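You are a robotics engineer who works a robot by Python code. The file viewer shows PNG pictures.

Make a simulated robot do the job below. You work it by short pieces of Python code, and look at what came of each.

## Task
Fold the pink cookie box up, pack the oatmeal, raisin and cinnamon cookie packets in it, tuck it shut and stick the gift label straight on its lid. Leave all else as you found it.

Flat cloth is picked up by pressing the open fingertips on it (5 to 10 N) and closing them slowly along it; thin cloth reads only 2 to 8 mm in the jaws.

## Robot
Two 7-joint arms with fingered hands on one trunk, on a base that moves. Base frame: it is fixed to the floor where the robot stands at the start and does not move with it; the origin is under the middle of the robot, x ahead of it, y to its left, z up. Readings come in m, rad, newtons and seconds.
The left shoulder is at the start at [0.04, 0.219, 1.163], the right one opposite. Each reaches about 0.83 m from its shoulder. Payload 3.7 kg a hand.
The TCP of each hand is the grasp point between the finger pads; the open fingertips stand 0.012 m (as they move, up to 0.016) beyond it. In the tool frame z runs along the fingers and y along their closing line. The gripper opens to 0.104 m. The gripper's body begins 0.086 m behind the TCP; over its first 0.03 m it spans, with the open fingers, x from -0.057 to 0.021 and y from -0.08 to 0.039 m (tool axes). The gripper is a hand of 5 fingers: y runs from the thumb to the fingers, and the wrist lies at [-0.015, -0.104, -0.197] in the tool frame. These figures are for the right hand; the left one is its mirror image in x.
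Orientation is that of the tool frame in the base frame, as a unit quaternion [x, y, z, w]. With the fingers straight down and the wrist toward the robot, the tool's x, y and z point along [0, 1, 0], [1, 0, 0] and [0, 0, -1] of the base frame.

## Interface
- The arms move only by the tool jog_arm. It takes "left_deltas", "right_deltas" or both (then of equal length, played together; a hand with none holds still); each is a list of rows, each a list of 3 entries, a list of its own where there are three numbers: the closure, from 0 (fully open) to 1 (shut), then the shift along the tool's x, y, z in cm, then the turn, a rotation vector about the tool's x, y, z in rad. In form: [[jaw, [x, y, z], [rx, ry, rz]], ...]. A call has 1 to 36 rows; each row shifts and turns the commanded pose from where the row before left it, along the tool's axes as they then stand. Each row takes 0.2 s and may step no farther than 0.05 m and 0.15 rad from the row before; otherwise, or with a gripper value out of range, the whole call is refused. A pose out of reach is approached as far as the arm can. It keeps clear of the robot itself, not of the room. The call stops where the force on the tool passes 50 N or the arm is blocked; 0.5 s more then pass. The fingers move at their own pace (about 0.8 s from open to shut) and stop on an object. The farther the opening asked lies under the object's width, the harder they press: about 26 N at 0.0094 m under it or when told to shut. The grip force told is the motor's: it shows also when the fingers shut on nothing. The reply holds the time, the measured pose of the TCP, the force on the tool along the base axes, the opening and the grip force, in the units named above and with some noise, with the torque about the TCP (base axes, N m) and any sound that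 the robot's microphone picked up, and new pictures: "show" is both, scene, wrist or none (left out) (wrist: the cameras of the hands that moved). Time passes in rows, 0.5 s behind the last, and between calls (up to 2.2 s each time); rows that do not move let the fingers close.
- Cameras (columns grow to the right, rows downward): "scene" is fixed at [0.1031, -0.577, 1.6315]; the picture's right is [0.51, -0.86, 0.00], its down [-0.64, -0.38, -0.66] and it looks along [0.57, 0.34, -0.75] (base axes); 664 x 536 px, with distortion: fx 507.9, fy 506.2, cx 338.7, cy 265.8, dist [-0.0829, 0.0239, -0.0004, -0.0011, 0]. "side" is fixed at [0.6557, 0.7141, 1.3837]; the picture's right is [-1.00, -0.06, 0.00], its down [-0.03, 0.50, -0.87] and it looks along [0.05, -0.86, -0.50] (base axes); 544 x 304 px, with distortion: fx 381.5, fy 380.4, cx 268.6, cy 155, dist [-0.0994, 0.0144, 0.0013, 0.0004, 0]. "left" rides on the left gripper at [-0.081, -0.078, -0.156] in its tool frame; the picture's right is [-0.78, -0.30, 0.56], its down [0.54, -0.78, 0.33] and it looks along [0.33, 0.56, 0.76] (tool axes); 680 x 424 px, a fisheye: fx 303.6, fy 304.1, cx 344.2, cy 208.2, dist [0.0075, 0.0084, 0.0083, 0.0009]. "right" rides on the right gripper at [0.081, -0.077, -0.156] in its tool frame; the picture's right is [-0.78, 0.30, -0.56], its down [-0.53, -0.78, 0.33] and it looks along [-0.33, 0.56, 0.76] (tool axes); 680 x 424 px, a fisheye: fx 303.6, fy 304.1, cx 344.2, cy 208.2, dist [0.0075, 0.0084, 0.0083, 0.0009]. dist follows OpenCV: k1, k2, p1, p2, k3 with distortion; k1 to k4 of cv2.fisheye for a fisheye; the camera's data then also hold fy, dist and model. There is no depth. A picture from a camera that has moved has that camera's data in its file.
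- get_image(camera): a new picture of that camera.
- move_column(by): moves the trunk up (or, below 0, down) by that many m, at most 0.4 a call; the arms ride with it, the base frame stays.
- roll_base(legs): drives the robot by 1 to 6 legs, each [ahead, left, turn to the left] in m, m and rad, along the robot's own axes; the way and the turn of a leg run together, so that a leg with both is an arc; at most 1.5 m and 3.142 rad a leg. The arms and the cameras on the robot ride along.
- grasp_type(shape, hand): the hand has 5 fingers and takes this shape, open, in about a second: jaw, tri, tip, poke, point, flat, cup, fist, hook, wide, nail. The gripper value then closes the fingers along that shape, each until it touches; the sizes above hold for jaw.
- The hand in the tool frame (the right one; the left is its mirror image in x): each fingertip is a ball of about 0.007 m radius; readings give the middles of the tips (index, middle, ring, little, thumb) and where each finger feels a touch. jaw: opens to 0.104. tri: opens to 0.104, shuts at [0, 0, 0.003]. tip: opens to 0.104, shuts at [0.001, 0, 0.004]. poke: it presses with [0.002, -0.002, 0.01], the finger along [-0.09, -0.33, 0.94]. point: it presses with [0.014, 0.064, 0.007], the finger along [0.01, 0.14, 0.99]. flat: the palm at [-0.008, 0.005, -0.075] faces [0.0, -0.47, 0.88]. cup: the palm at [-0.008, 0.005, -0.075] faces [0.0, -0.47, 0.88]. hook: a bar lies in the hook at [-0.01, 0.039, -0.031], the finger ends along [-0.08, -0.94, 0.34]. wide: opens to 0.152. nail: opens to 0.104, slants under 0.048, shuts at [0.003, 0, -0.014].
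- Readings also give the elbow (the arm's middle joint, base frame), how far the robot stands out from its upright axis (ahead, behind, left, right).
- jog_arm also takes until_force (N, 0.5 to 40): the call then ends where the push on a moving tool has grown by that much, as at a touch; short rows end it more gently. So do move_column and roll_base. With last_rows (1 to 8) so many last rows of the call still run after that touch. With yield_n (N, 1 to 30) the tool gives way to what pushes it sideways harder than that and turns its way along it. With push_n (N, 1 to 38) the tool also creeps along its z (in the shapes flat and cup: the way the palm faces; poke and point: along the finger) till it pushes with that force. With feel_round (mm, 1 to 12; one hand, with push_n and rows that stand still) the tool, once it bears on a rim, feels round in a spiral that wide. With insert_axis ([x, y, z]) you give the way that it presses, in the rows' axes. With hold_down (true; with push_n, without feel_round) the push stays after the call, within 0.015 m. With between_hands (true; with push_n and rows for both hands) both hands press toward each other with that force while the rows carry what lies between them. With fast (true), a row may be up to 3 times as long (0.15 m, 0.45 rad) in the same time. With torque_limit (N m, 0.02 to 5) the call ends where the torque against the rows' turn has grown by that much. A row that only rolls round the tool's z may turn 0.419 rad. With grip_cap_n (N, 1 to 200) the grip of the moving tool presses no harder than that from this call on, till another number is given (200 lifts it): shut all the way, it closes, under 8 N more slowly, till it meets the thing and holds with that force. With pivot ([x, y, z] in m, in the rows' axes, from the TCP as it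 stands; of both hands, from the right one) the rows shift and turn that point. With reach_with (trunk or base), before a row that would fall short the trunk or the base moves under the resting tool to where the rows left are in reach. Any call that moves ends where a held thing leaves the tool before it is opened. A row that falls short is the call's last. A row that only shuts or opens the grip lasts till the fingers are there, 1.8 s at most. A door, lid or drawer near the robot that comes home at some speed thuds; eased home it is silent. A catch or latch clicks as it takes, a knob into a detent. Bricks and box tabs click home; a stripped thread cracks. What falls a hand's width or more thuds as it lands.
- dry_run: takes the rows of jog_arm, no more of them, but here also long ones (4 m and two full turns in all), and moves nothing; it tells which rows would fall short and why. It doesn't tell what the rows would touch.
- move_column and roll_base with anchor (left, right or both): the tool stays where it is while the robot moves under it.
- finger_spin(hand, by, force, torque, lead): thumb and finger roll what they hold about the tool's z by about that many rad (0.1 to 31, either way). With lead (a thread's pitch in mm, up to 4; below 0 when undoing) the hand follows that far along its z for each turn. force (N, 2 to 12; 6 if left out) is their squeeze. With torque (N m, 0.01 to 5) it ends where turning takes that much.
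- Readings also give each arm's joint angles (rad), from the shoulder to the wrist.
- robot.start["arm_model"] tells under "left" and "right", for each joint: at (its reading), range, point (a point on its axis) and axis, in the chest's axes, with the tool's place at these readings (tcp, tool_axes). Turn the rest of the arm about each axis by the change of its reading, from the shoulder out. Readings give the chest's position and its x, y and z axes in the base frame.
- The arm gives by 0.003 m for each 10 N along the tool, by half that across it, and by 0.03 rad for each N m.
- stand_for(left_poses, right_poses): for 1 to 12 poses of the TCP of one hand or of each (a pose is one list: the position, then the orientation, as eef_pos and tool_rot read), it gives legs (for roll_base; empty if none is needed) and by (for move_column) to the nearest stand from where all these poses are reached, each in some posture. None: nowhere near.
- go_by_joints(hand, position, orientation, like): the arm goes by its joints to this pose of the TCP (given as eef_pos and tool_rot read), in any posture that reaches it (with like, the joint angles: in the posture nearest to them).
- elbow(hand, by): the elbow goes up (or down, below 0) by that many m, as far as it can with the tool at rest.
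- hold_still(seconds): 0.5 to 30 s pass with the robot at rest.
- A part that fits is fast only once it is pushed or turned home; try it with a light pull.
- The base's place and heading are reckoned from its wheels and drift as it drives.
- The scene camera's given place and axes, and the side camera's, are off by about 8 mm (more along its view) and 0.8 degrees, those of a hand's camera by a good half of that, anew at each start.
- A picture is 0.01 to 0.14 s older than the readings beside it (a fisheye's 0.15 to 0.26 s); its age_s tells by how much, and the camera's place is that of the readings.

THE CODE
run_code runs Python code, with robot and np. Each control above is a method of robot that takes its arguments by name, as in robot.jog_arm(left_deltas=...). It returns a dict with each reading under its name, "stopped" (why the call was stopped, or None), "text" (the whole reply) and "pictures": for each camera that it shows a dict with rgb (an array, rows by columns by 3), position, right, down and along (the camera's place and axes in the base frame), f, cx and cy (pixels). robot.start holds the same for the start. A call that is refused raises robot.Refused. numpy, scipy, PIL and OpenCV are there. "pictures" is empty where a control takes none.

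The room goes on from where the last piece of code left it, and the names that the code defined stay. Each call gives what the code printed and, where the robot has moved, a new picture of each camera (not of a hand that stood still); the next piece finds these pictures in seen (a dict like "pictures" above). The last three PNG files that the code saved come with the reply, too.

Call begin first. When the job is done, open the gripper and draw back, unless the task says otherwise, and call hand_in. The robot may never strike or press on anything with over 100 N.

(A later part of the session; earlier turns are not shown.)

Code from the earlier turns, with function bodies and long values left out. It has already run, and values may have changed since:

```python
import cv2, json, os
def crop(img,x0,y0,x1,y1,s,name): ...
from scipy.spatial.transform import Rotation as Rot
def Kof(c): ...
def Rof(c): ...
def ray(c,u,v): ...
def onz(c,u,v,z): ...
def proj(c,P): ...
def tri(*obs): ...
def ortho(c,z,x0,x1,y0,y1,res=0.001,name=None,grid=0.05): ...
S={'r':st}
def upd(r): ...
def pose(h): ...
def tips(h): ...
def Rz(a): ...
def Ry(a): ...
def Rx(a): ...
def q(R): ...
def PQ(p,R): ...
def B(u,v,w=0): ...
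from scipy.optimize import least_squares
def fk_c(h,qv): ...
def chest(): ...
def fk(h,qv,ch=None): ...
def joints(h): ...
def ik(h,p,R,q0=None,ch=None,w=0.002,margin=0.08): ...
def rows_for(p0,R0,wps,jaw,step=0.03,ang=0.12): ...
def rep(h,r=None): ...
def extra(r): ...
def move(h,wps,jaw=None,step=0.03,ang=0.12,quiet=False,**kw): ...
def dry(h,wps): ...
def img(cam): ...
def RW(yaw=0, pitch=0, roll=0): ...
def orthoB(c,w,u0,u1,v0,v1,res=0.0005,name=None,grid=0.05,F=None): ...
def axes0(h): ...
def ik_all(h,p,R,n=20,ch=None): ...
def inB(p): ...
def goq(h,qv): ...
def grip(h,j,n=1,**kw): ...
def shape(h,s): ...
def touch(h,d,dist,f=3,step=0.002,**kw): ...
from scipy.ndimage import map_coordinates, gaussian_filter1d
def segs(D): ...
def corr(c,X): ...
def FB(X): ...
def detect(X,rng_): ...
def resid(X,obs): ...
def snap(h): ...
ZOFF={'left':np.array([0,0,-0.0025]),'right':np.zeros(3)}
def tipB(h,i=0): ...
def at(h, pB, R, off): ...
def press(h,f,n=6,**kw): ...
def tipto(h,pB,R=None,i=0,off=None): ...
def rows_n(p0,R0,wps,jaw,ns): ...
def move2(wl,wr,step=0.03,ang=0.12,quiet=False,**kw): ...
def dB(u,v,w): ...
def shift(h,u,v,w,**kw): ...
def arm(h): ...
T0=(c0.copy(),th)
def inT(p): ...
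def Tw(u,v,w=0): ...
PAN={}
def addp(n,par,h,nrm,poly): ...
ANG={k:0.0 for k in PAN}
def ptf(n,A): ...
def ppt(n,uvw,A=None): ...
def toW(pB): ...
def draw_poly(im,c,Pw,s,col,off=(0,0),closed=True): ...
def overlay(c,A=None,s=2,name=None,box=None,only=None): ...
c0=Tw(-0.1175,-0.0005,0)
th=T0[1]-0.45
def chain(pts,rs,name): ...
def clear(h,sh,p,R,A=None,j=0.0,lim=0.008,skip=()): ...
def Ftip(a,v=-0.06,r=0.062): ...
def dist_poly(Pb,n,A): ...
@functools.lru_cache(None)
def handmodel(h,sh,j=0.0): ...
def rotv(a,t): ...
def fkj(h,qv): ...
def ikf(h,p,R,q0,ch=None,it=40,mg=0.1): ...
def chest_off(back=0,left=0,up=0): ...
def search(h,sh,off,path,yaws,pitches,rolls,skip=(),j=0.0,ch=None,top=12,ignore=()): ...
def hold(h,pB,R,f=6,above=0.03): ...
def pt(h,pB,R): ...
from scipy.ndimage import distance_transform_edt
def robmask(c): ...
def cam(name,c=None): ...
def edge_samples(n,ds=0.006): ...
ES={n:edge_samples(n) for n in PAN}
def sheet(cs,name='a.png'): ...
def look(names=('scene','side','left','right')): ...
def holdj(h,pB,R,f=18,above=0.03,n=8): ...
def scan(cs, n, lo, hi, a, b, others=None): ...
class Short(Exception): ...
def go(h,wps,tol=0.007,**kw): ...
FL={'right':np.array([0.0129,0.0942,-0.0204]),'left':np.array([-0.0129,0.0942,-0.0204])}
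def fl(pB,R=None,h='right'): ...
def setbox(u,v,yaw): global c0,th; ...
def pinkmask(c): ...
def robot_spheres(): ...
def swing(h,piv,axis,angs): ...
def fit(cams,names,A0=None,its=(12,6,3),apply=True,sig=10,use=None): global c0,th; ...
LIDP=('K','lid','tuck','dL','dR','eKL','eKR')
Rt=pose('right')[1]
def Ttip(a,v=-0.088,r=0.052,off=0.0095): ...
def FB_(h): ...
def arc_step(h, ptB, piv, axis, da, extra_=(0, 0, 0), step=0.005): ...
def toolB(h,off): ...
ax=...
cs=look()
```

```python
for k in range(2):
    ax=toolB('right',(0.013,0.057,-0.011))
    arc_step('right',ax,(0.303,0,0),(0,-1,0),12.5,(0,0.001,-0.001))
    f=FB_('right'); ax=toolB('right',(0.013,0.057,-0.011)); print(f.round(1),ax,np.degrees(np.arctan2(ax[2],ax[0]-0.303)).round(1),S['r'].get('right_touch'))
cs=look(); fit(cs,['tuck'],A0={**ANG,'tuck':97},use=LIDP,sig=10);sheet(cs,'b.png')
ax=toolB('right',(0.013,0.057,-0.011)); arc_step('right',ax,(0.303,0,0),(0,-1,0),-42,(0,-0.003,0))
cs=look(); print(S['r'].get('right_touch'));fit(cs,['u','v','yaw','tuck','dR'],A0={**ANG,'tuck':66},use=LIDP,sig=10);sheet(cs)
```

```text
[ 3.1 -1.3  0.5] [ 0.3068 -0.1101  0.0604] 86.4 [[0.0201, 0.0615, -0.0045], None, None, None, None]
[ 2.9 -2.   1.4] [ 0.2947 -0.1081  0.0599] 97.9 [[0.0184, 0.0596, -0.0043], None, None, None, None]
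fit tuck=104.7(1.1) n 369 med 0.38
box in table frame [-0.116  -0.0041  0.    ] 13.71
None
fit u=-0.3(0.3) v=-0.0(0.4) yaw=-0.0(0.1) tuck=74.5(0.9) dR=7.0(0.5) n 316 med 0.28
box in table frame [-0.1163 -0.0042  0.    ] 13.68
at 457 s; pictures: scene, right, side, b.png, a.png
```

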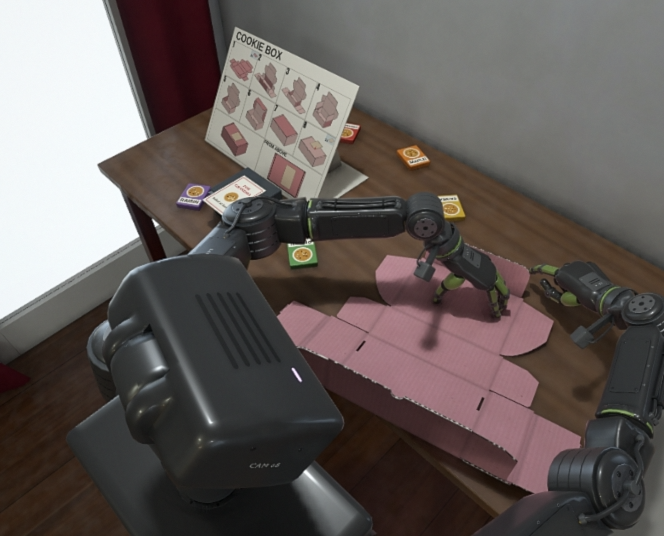

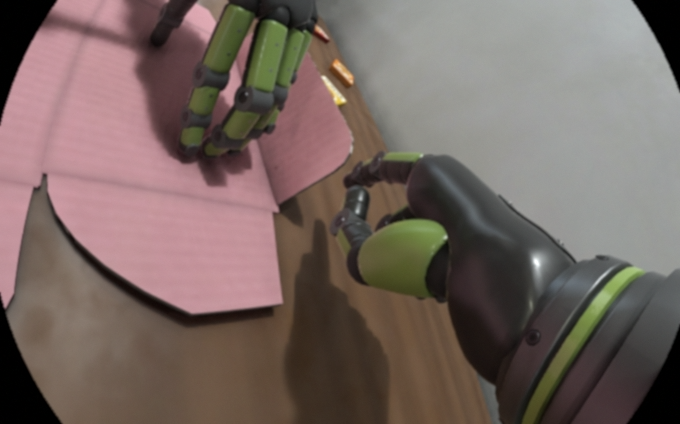

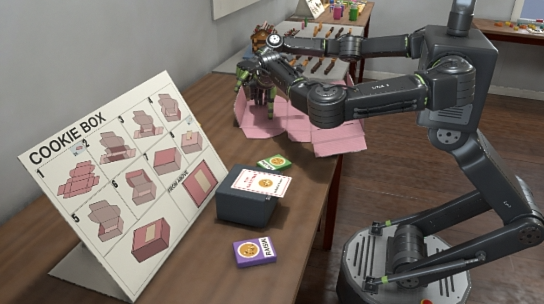

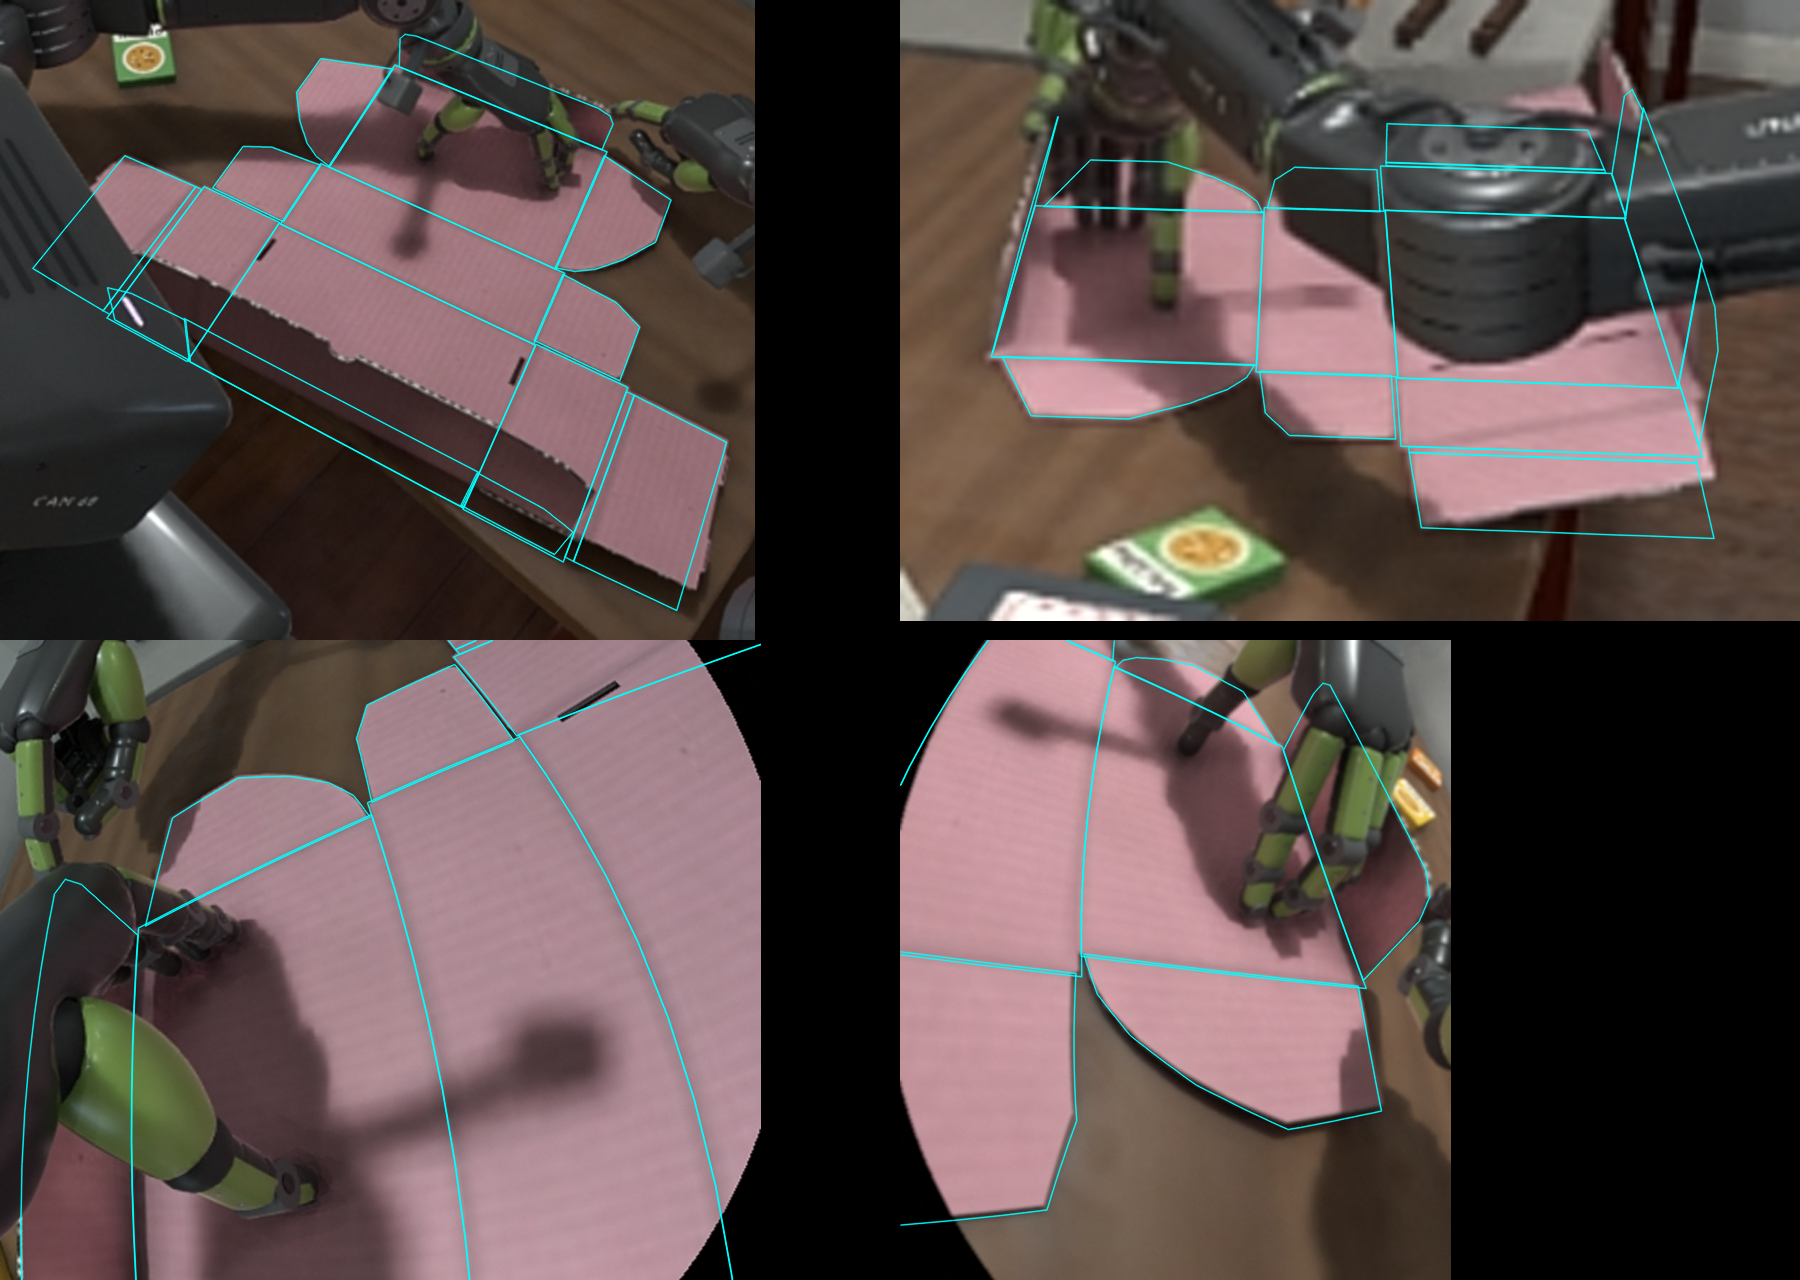

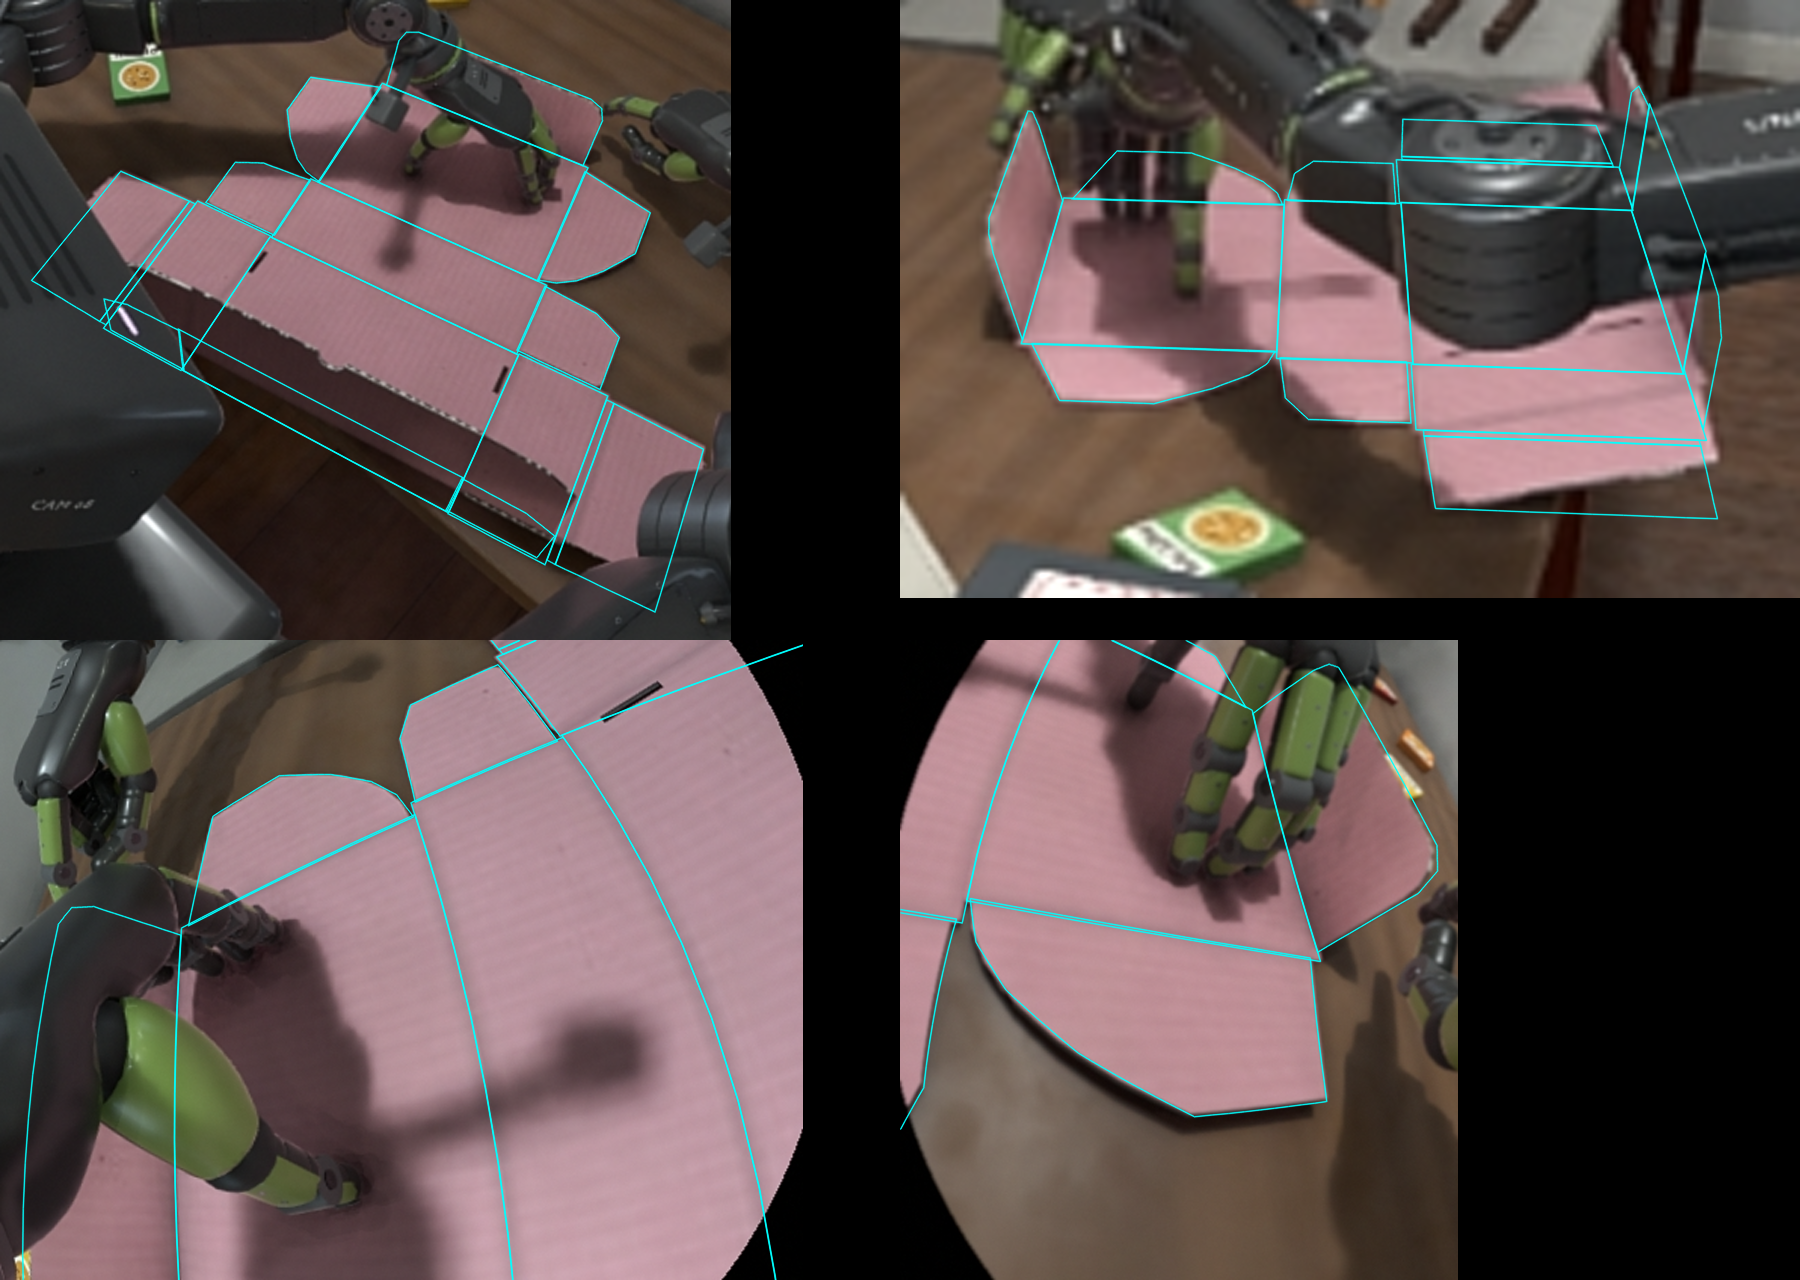

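```python
Rt=pose('right')[1]
go('right',[pt('right',(0.33,-0.16,0.08),Rt),pt('right',(0.2,-0.26,0.16),RW(40,15,-5))]);arm('right')
shift('left',0,0,0.02,step=0.003,quiet=True); shift('left',-0.01,0,0.10,quiet=True)
R=RW(-5,-8)
go('left',[(at('left',(0.27,0.03,0.14),R,(0,0,0)),R)]);arm('left')
for j in(0.6,1.0,0.6):
    r=grip('left',j,grip_cap_n=12); print(j,r['left_finger_gap'],r['left_gripper_force'],r['left_fingertips'])
cs=look(); fit(cs,['u','v','yaw','tuck','K'],use=LIDP,sig=6);sheet(cs)
```

```text
right q [ 1.447  0.983 -1.08   1.415  1.833 -1.117 -0.581] elbowB [-0.232 -0.423  0.21 ] wristB [ 0.041 -0.401  0.314]
left q [ 1.77   0.33  -1.477  1.22   1.258 -1.525  1.025] elbowB [0.059 0.304 0.286] wristB [0.195 0.052 0.35 ]
0.6 0.0417 0.0 [[-0.0057, 0.0286, 0.0033], [0.0109, 0.0269, 0.0042], [0.026, 0.0278, 0.0004], [0.0425, 0.0303, -0.0119], [0.0008, -0.0273, 0.0036]]
1.0 0.0 11.0 [[-0.0059, 0.0016, 0.0039], [0.0109, 0.0029, 0.0044], [0.0276, 0.0047, 0.0006], [0.0425, 0.0065, -0.0126], [0.0008, -0.0088, 0.0029]]
0.6 0.0406 0.0 [[-0.0057, 0.028, 0.0043], [0.0107, 0.0274, 0.0041], [0.0265, 0.0287, -0.0002], [0.0416, 0.031, -0.0133], [-0.0003, -0.0291, 0.0035]]
fit u=0.8(0.3) v=0.1(0.4) yaw=0.1(0.1) tuck=76.8(0.5) K=-0.3(0.1) n 570 med 0.21
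box in table frame [-0.1156 -0.0039  0.    ] 13.74
at 473 s; pictures: scene, right, left, side, a.png
```

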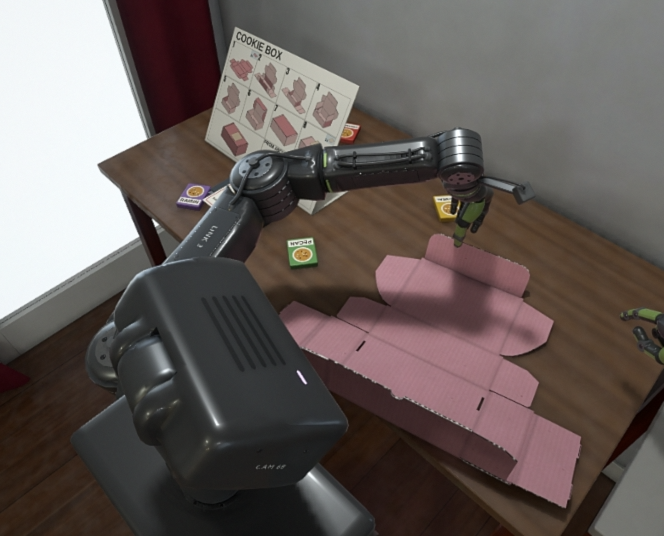

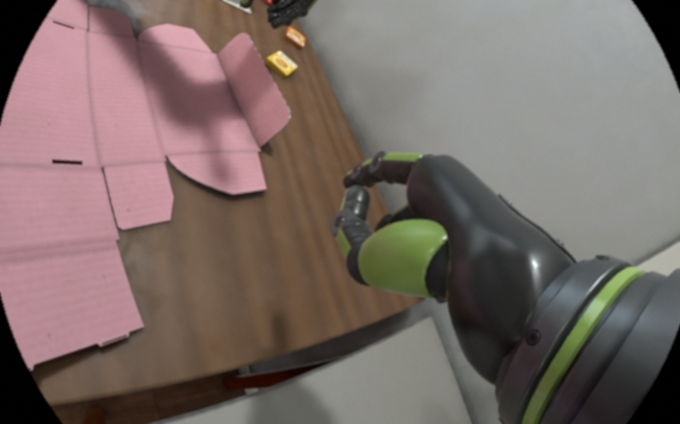

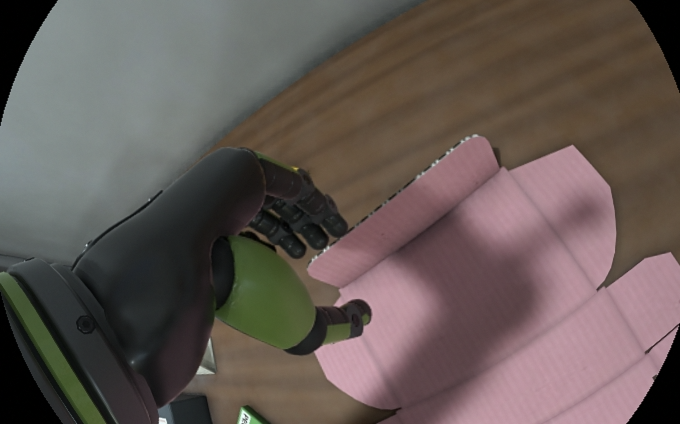

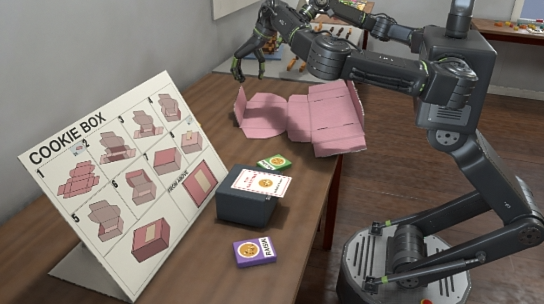

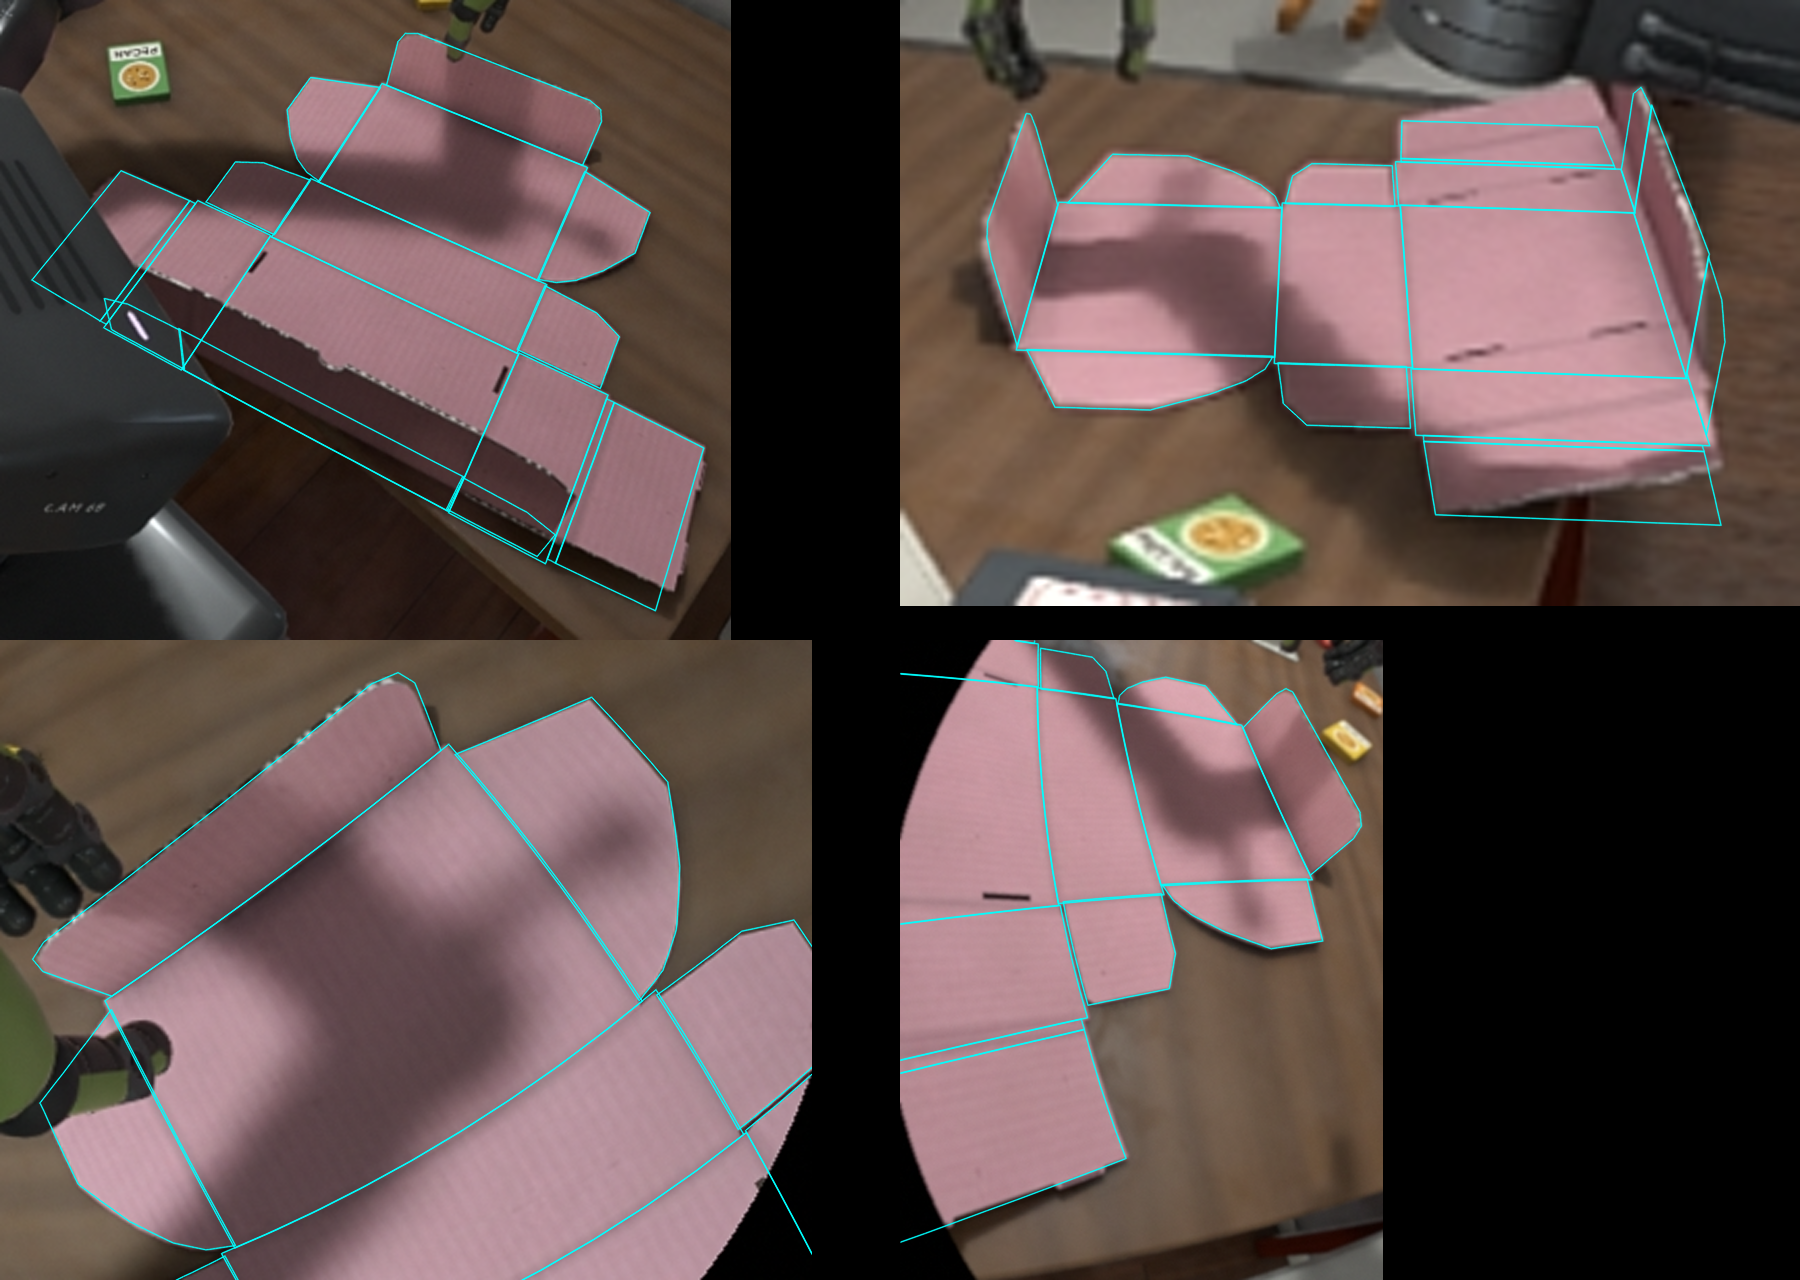

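```python
ANG.update(K=0,tuck=76)
R=RW(0,-10); gp=ppt('tuck',(0.303+0.047,0.035,-0.001))
go('left',[(at('left',gp+[0.006,0,0.06],R,(0,-0.002,0.004)),R),(at('left',gp,R,(0,-0.002,0.004)),R)],step=0.015);arm('left')
for j in(0.85,1.0): r=grip('left',j,grip_cap_n=10)
print(r['left_finger_gap'],r['left_gripper_force'],r.get('left_touch'),r['left_contact_force'])
def carry(h,u,v,yaw,n=12,lift=0.002):
    global c0,th
    p,R=pose(h); pb=inB(p); Rb=Rz(th).T@R; cur=inT(c0); y0=th-T0[1]; wp=[]
    for s in np.linspace(0,1,n+1)[1:]:
        cc=Tw(cur[0]+(u-cur[0])*s,cur[1]+(v-cur[1])*s,lift if s<1 else 0); Q=Rz(T0[1]+y0+(yaw-y0)*s); wp.append((cc+Q@pb,Q@Rb))
    r=dry(h,wp)
    if 'would fall short' in r['text']: raise Short('carry')
    go(h,wp,step=0.01,ang=0.04); setbox(u,v,yaw)
carry('left',-0.116,0.0,0.0)
grip('left',0.6); shift('left',0.008,0,0.08,quiet=True); arm('left')
go('left',[(at('left',(0.12,0.05,0.17),RW(-50),(0,0,0)),RW(-50))])
cs=look(); fit(cs,['u','v','yaw','tuck'],use=LIDP,sig=10);sheet(cs)
```

```text
left q [ 1.623  0.262 -1.532  0.988  1.194 -1.368  0.986] elbowB [0.064 0.281 0.238] wristB [0.247 0.052 0.26 ]
0.0 10.2 [[-0.0057, 0.0018, 0.0031], [0.0098, 0.0004, 0.0036], [0.0274, -0.0002, 0.0001], [0.0414, 0.0011, -0.013], [-0.0002, -0.0019, 0.0041]] [0.7, -0.8, 0.8]
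every row is in reach
left fingertips at the last pose, as now bent (base frame): [[0.826, -0.512, 0.887], [0.829, -0.496, 0.887], [0.833, -0.48, 0.89], [0.839, -0.465, 0.903], [0.814, -0.503, 0.89]]
left q [ 1.749 -0.106 -1.429  0.368  1.304 -1.358  0.483] elbowB [-0.007  0.168  0.281] wristB [0.257 0.054 0.34 ]
fit u=7.0(0.3) v=-32.1(0.4) yaw=6.1(0.1) tuck=74.2(0.6) n 555 med 0.21
box in table frame [-0.109  -0.0321  0.    ] 6.07
at 488 s; pictures: scene, left, side, a.png
```

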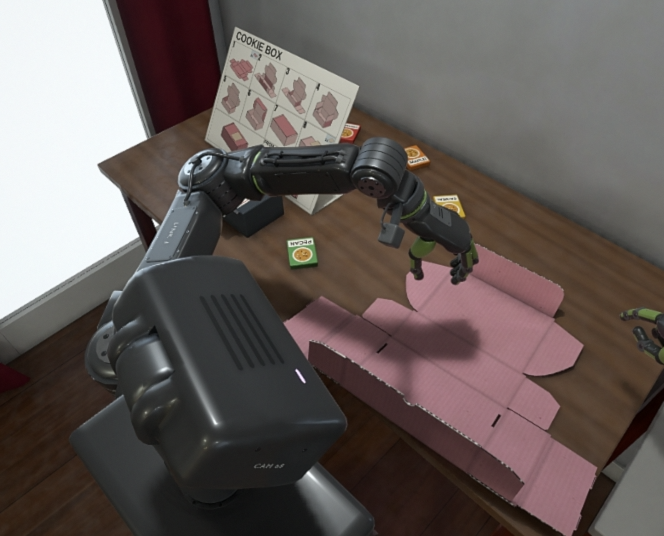

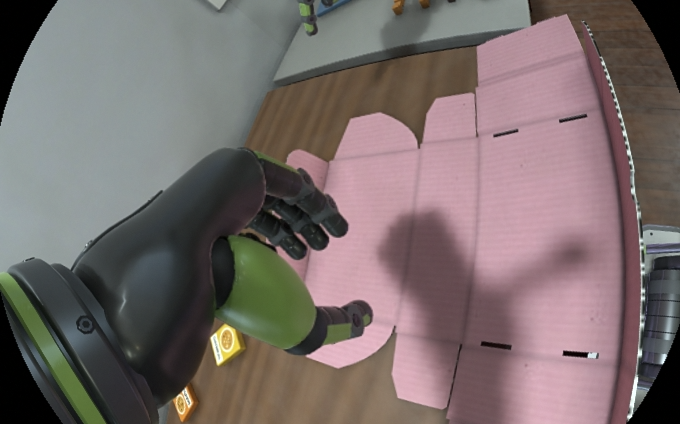

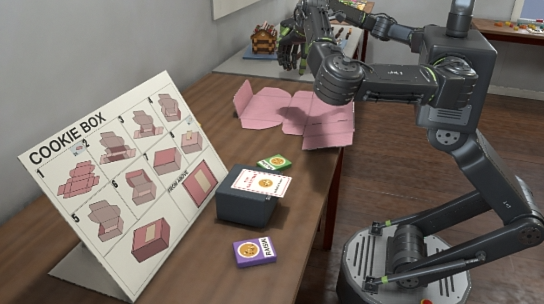

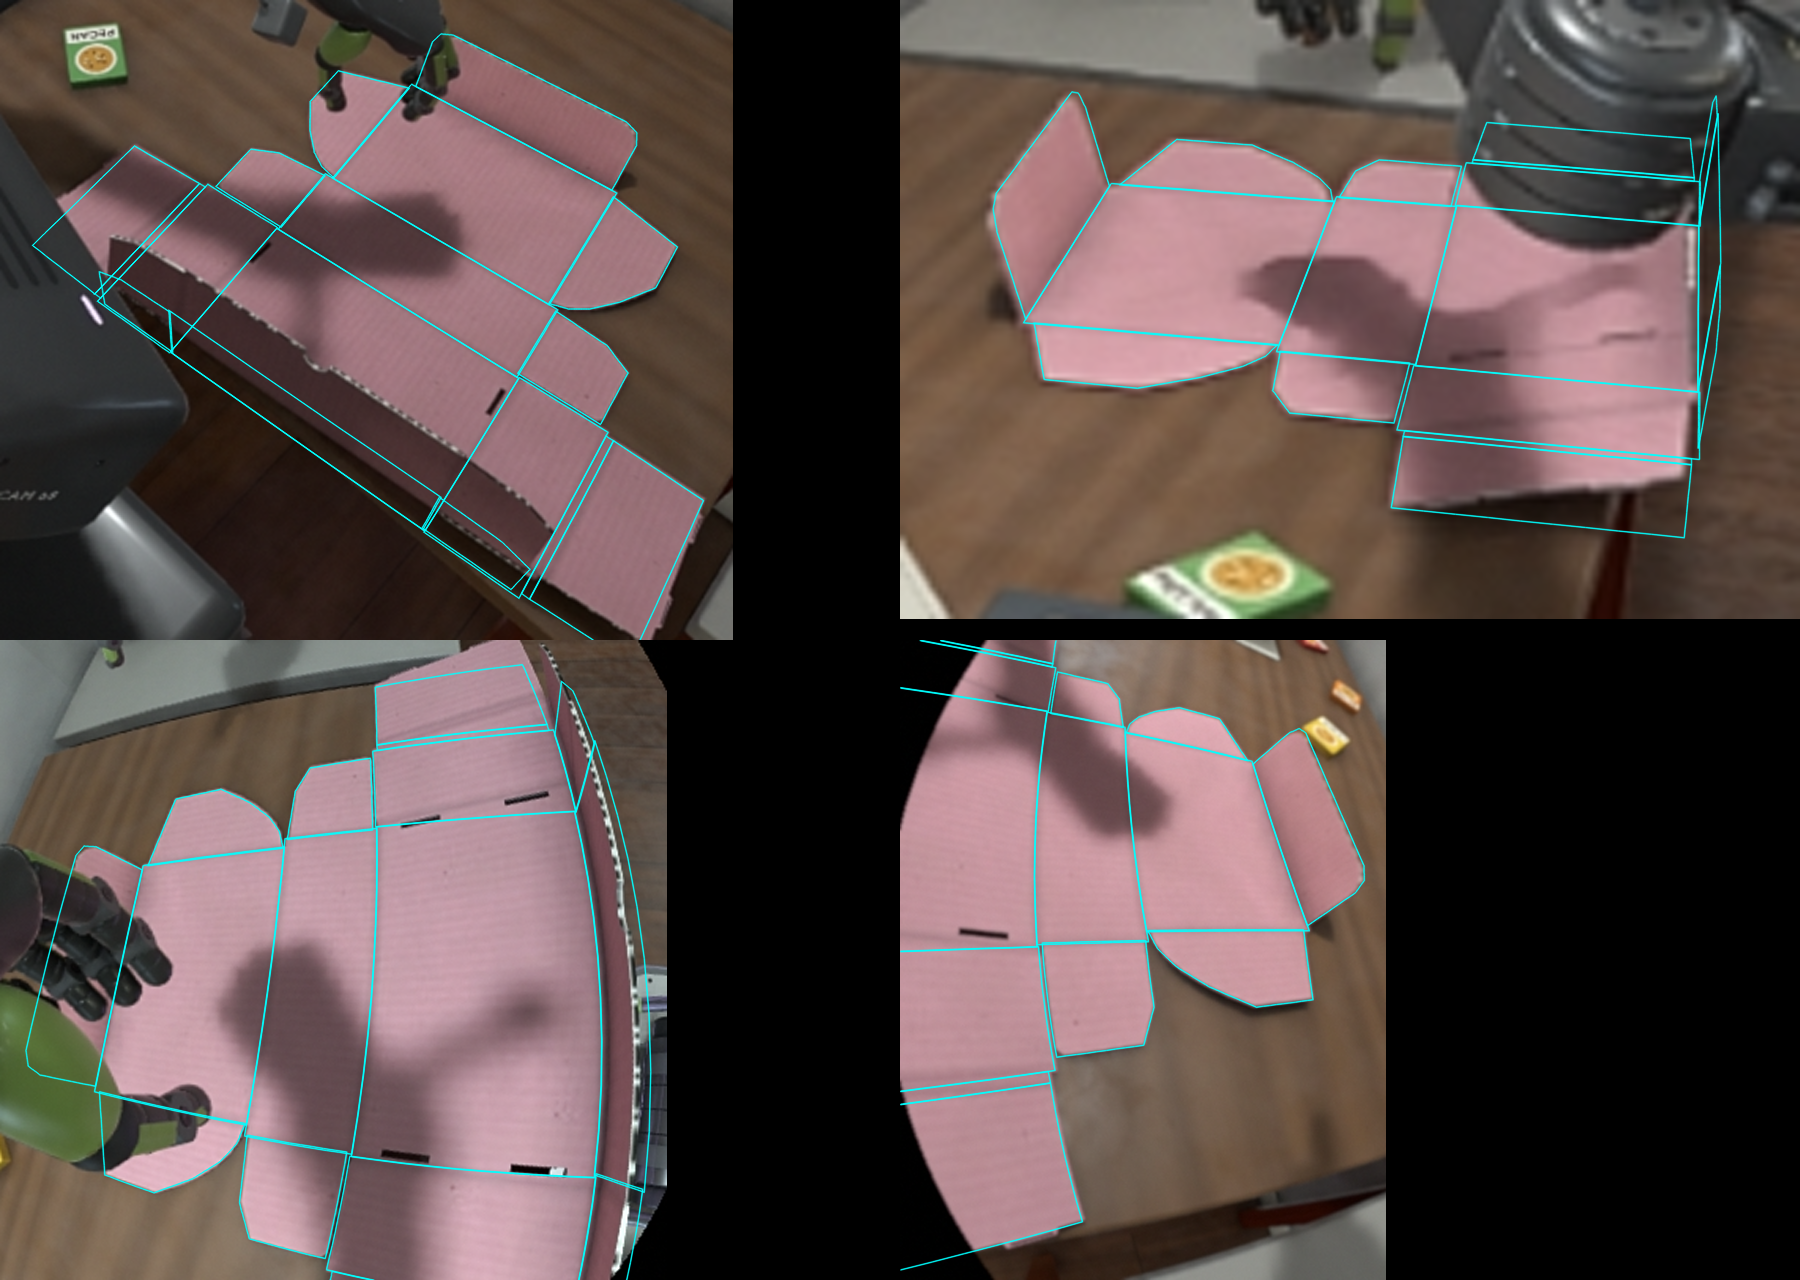

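```python
grip('left',0.0,grip_cap_n=200)
R=RW(-80)
go('left',[(at('left',(0.0,0.03,0.15),R,(0,0,0.01)),R),(at('left',(0.005,0.03,0.03),R,(0,0,0.01)),R)],step=0.02)
touch('left',[0,0,-1],0.036,9,quiet=True)
r=upd(robot.jog_arm(left_deltas=[[0,[0,0,0],[0,0,0]]]*8,push_n=18,hold_down=True)); print(inB(pose('left')[0]),r['left_contact_force']);arm('left')
shape('right','flat')
Rf=RW(62,32,0)
wp=[fl((0.24,-0.205,0.08)),fl((0.24,-0.205,0.02))]
r=dry('right',wp)
cs=look(); fit(cs,['u','v','yaw','K','lid'],A0={**ANG,'K':12},sig=6);sheet(cs)
```

```text
[0.0063 0.0288 0.0067] [-0.7, 5.1, 18.6]
left q [ 1.339  0.644 -1.412  2.147  1.279 -1.016  0.218] elbowB [-0.018  0.433  0.171] wristB [-0.002  0.142  0.202]
every row is in reach
right fingertips at the last pose, as now bent (base frame): [[0.712, -0.735, 0.867], [0.736, -0.74, 0.863], [0.748, -0.76, 0.862], [0.753, -0.794, 0.861], [0.662, -0.755, 0.868]]
fit u=1.2(0.1) v=0.3(0.2) yaw=-0.1(0.1) K=11.3(0.5) lid=2.2(0.8) n 902 med 0.37
box in table frame [-0.1078 -0.0317  0.    ] 5.99
at 506 s; pictures: scene, left, side, a.png
```

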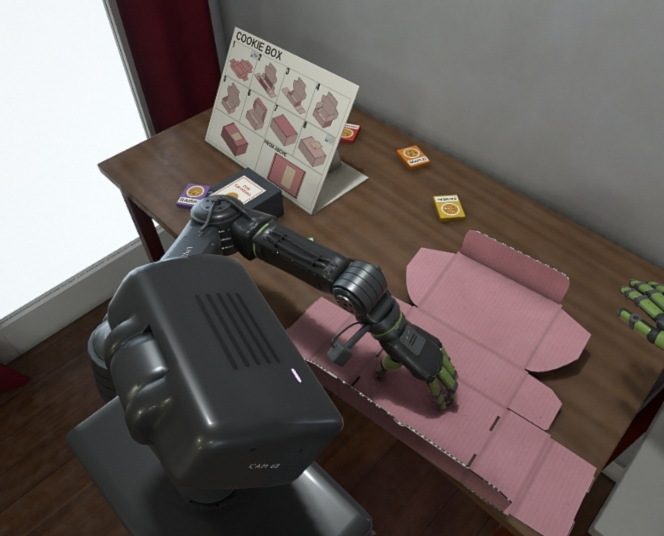

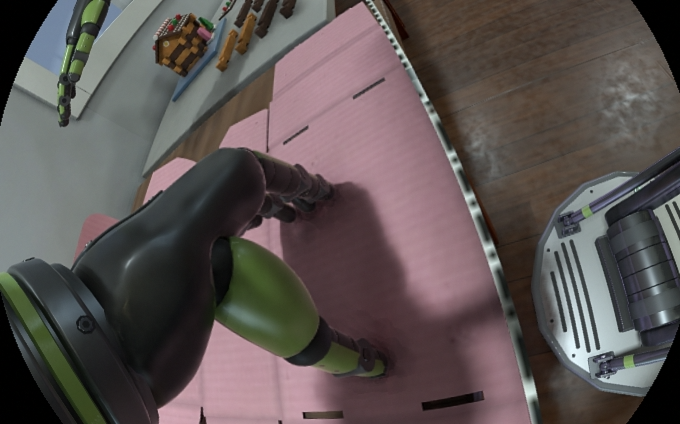

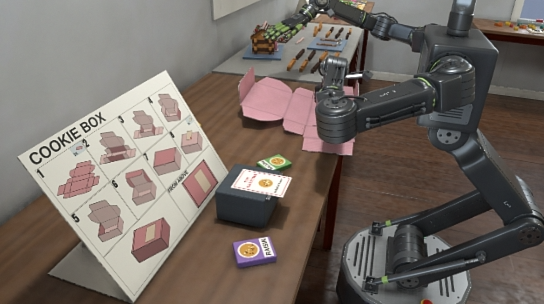

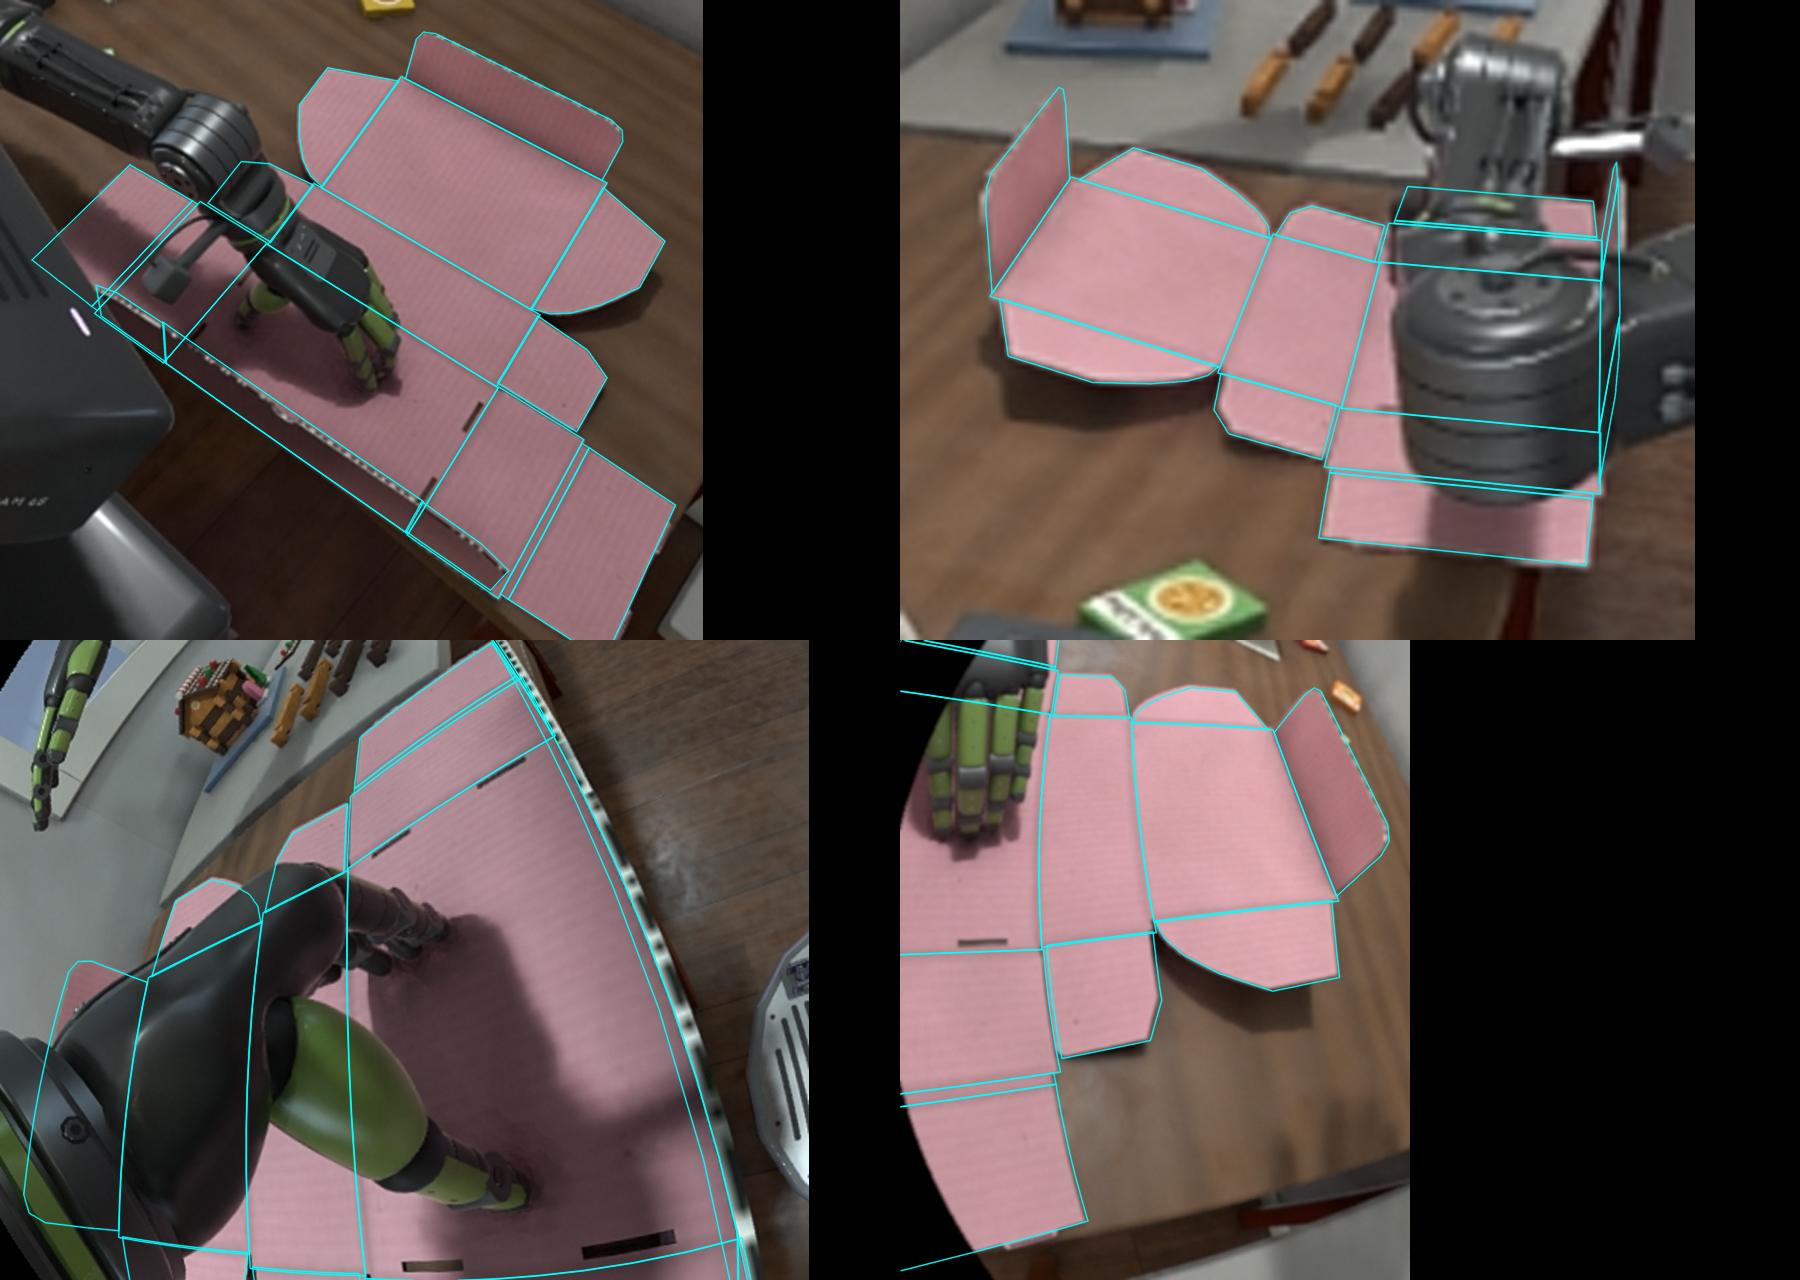

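```python
def lidpose(K,lid,d,v,yaw,pitch,off=0.011,roll=0,offT=None,h='right'):
    A={**ANG,'K':K,'lid':lid}; Rl,_=ptf('lid',A); R=Rz(th)@Rl@Rz(-th)@RW(yaw,pitch,roll)
    return (at(h,ppt('lid',(0.155+d,v,-off),A),R,FL[h] if offT is None else offT),R),A
def trace(h,sh,lst,j=0.0,lim=0.006,q0=None):
    qq=joints(h) if q0 is None else q0
    for (p,R),A in lst:
        qq,e=ikf(h,p,R,qq); pts=fk(h,qq)[2]
        print({k:round(v) for k,v in A.items() if abs(v-ANG[k])>0.5},clear(h,sh,p,R,A,j,lim=lim),qq.round(2),round(e,3),'elbT',inT(pts[3]).round(2),'wrT',inT(pts[5]).round(2))
lst=[lidpose(K,7,d,v,y,pi) for K,d,v,y,pi in((22,0.08,-0.125,63,38),(32,0.075,-0.12,66,44),(42,0.07,-0.10,70,45),(55,0.065,-0.095,76,45),(65,0.065,-0.095,80,45),(76,0.065,-0.095,84,45))]
trace('right','flat',lst)
```

```text
{'K': 22, 'lid': 7} {'iR': ('cam', -1), 'dR': ('i0', 2), 'table': ('cam', -14)} [ 0.8   0.62 -0.64  0.95  2.44 -1.08 -2.07] 0.0 elbT [-0.23 -0.39  0.06] wrT [ 0.06 -0.39  0.03]
{'K': 32, 'lid': 7} {'lid': ('i2', 5), 'dR': ('i1', 4), 'table': ('cam', -14)} [ 0.85  0.53 -0.57  0.78  2.49 -1.29 -2.31] 0.0 elbT [-0.21 -0.37  0.06] wrT [ 0.08 -0.39  0.02]
{'K': 42, 'lid': 7} {'lid': ('i1', 2), 'dR': ('i1', 2), 'table': ('cam', -49)} [ 0.86  0.52 -0.55  0.84  2.49 -1.33 -2.43] 0.0 elbT [-0.21 -0.36  0.06] wrT [ 0.09 -0.37  0.04]
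{'K': 55, 'lid': 7} {'lid': ('i1', 1), 'dR': ('i1', 1), 'table': ('cam', -17)} [ 0.88  0.55 -0.54  0.94  2.46 -1.38 -2.56] 0.0 elbT [-0.21 -0.37  0.07] wrT [ 0.09 -0.37  0.08]
{'K': 65, 'lid': 7} {'lid': ('i1', 1), 'dR': ('i1', 1), 'table': ('cam', 0)} [ 0.88  0.59 -0.51  1.06  2.44 -1.39 -2.65] 0.0 elbT [-0.21 -0.39  0.07] wrT [ 0.08 -0.38  0.11]
{'K': 76, 'lid': 7} {'lid': ('i1', 1), 'dR': ('i1', 1)} [ 0.84  0.65 -0.47  1.21  2.42 -1.37 -2.74] 0.0 elbT [-0.23 -0.4   0.07] wrT [ 0.06 -0.38  0.14]
at 506 s; pictures: none, as the robot has not moved
```

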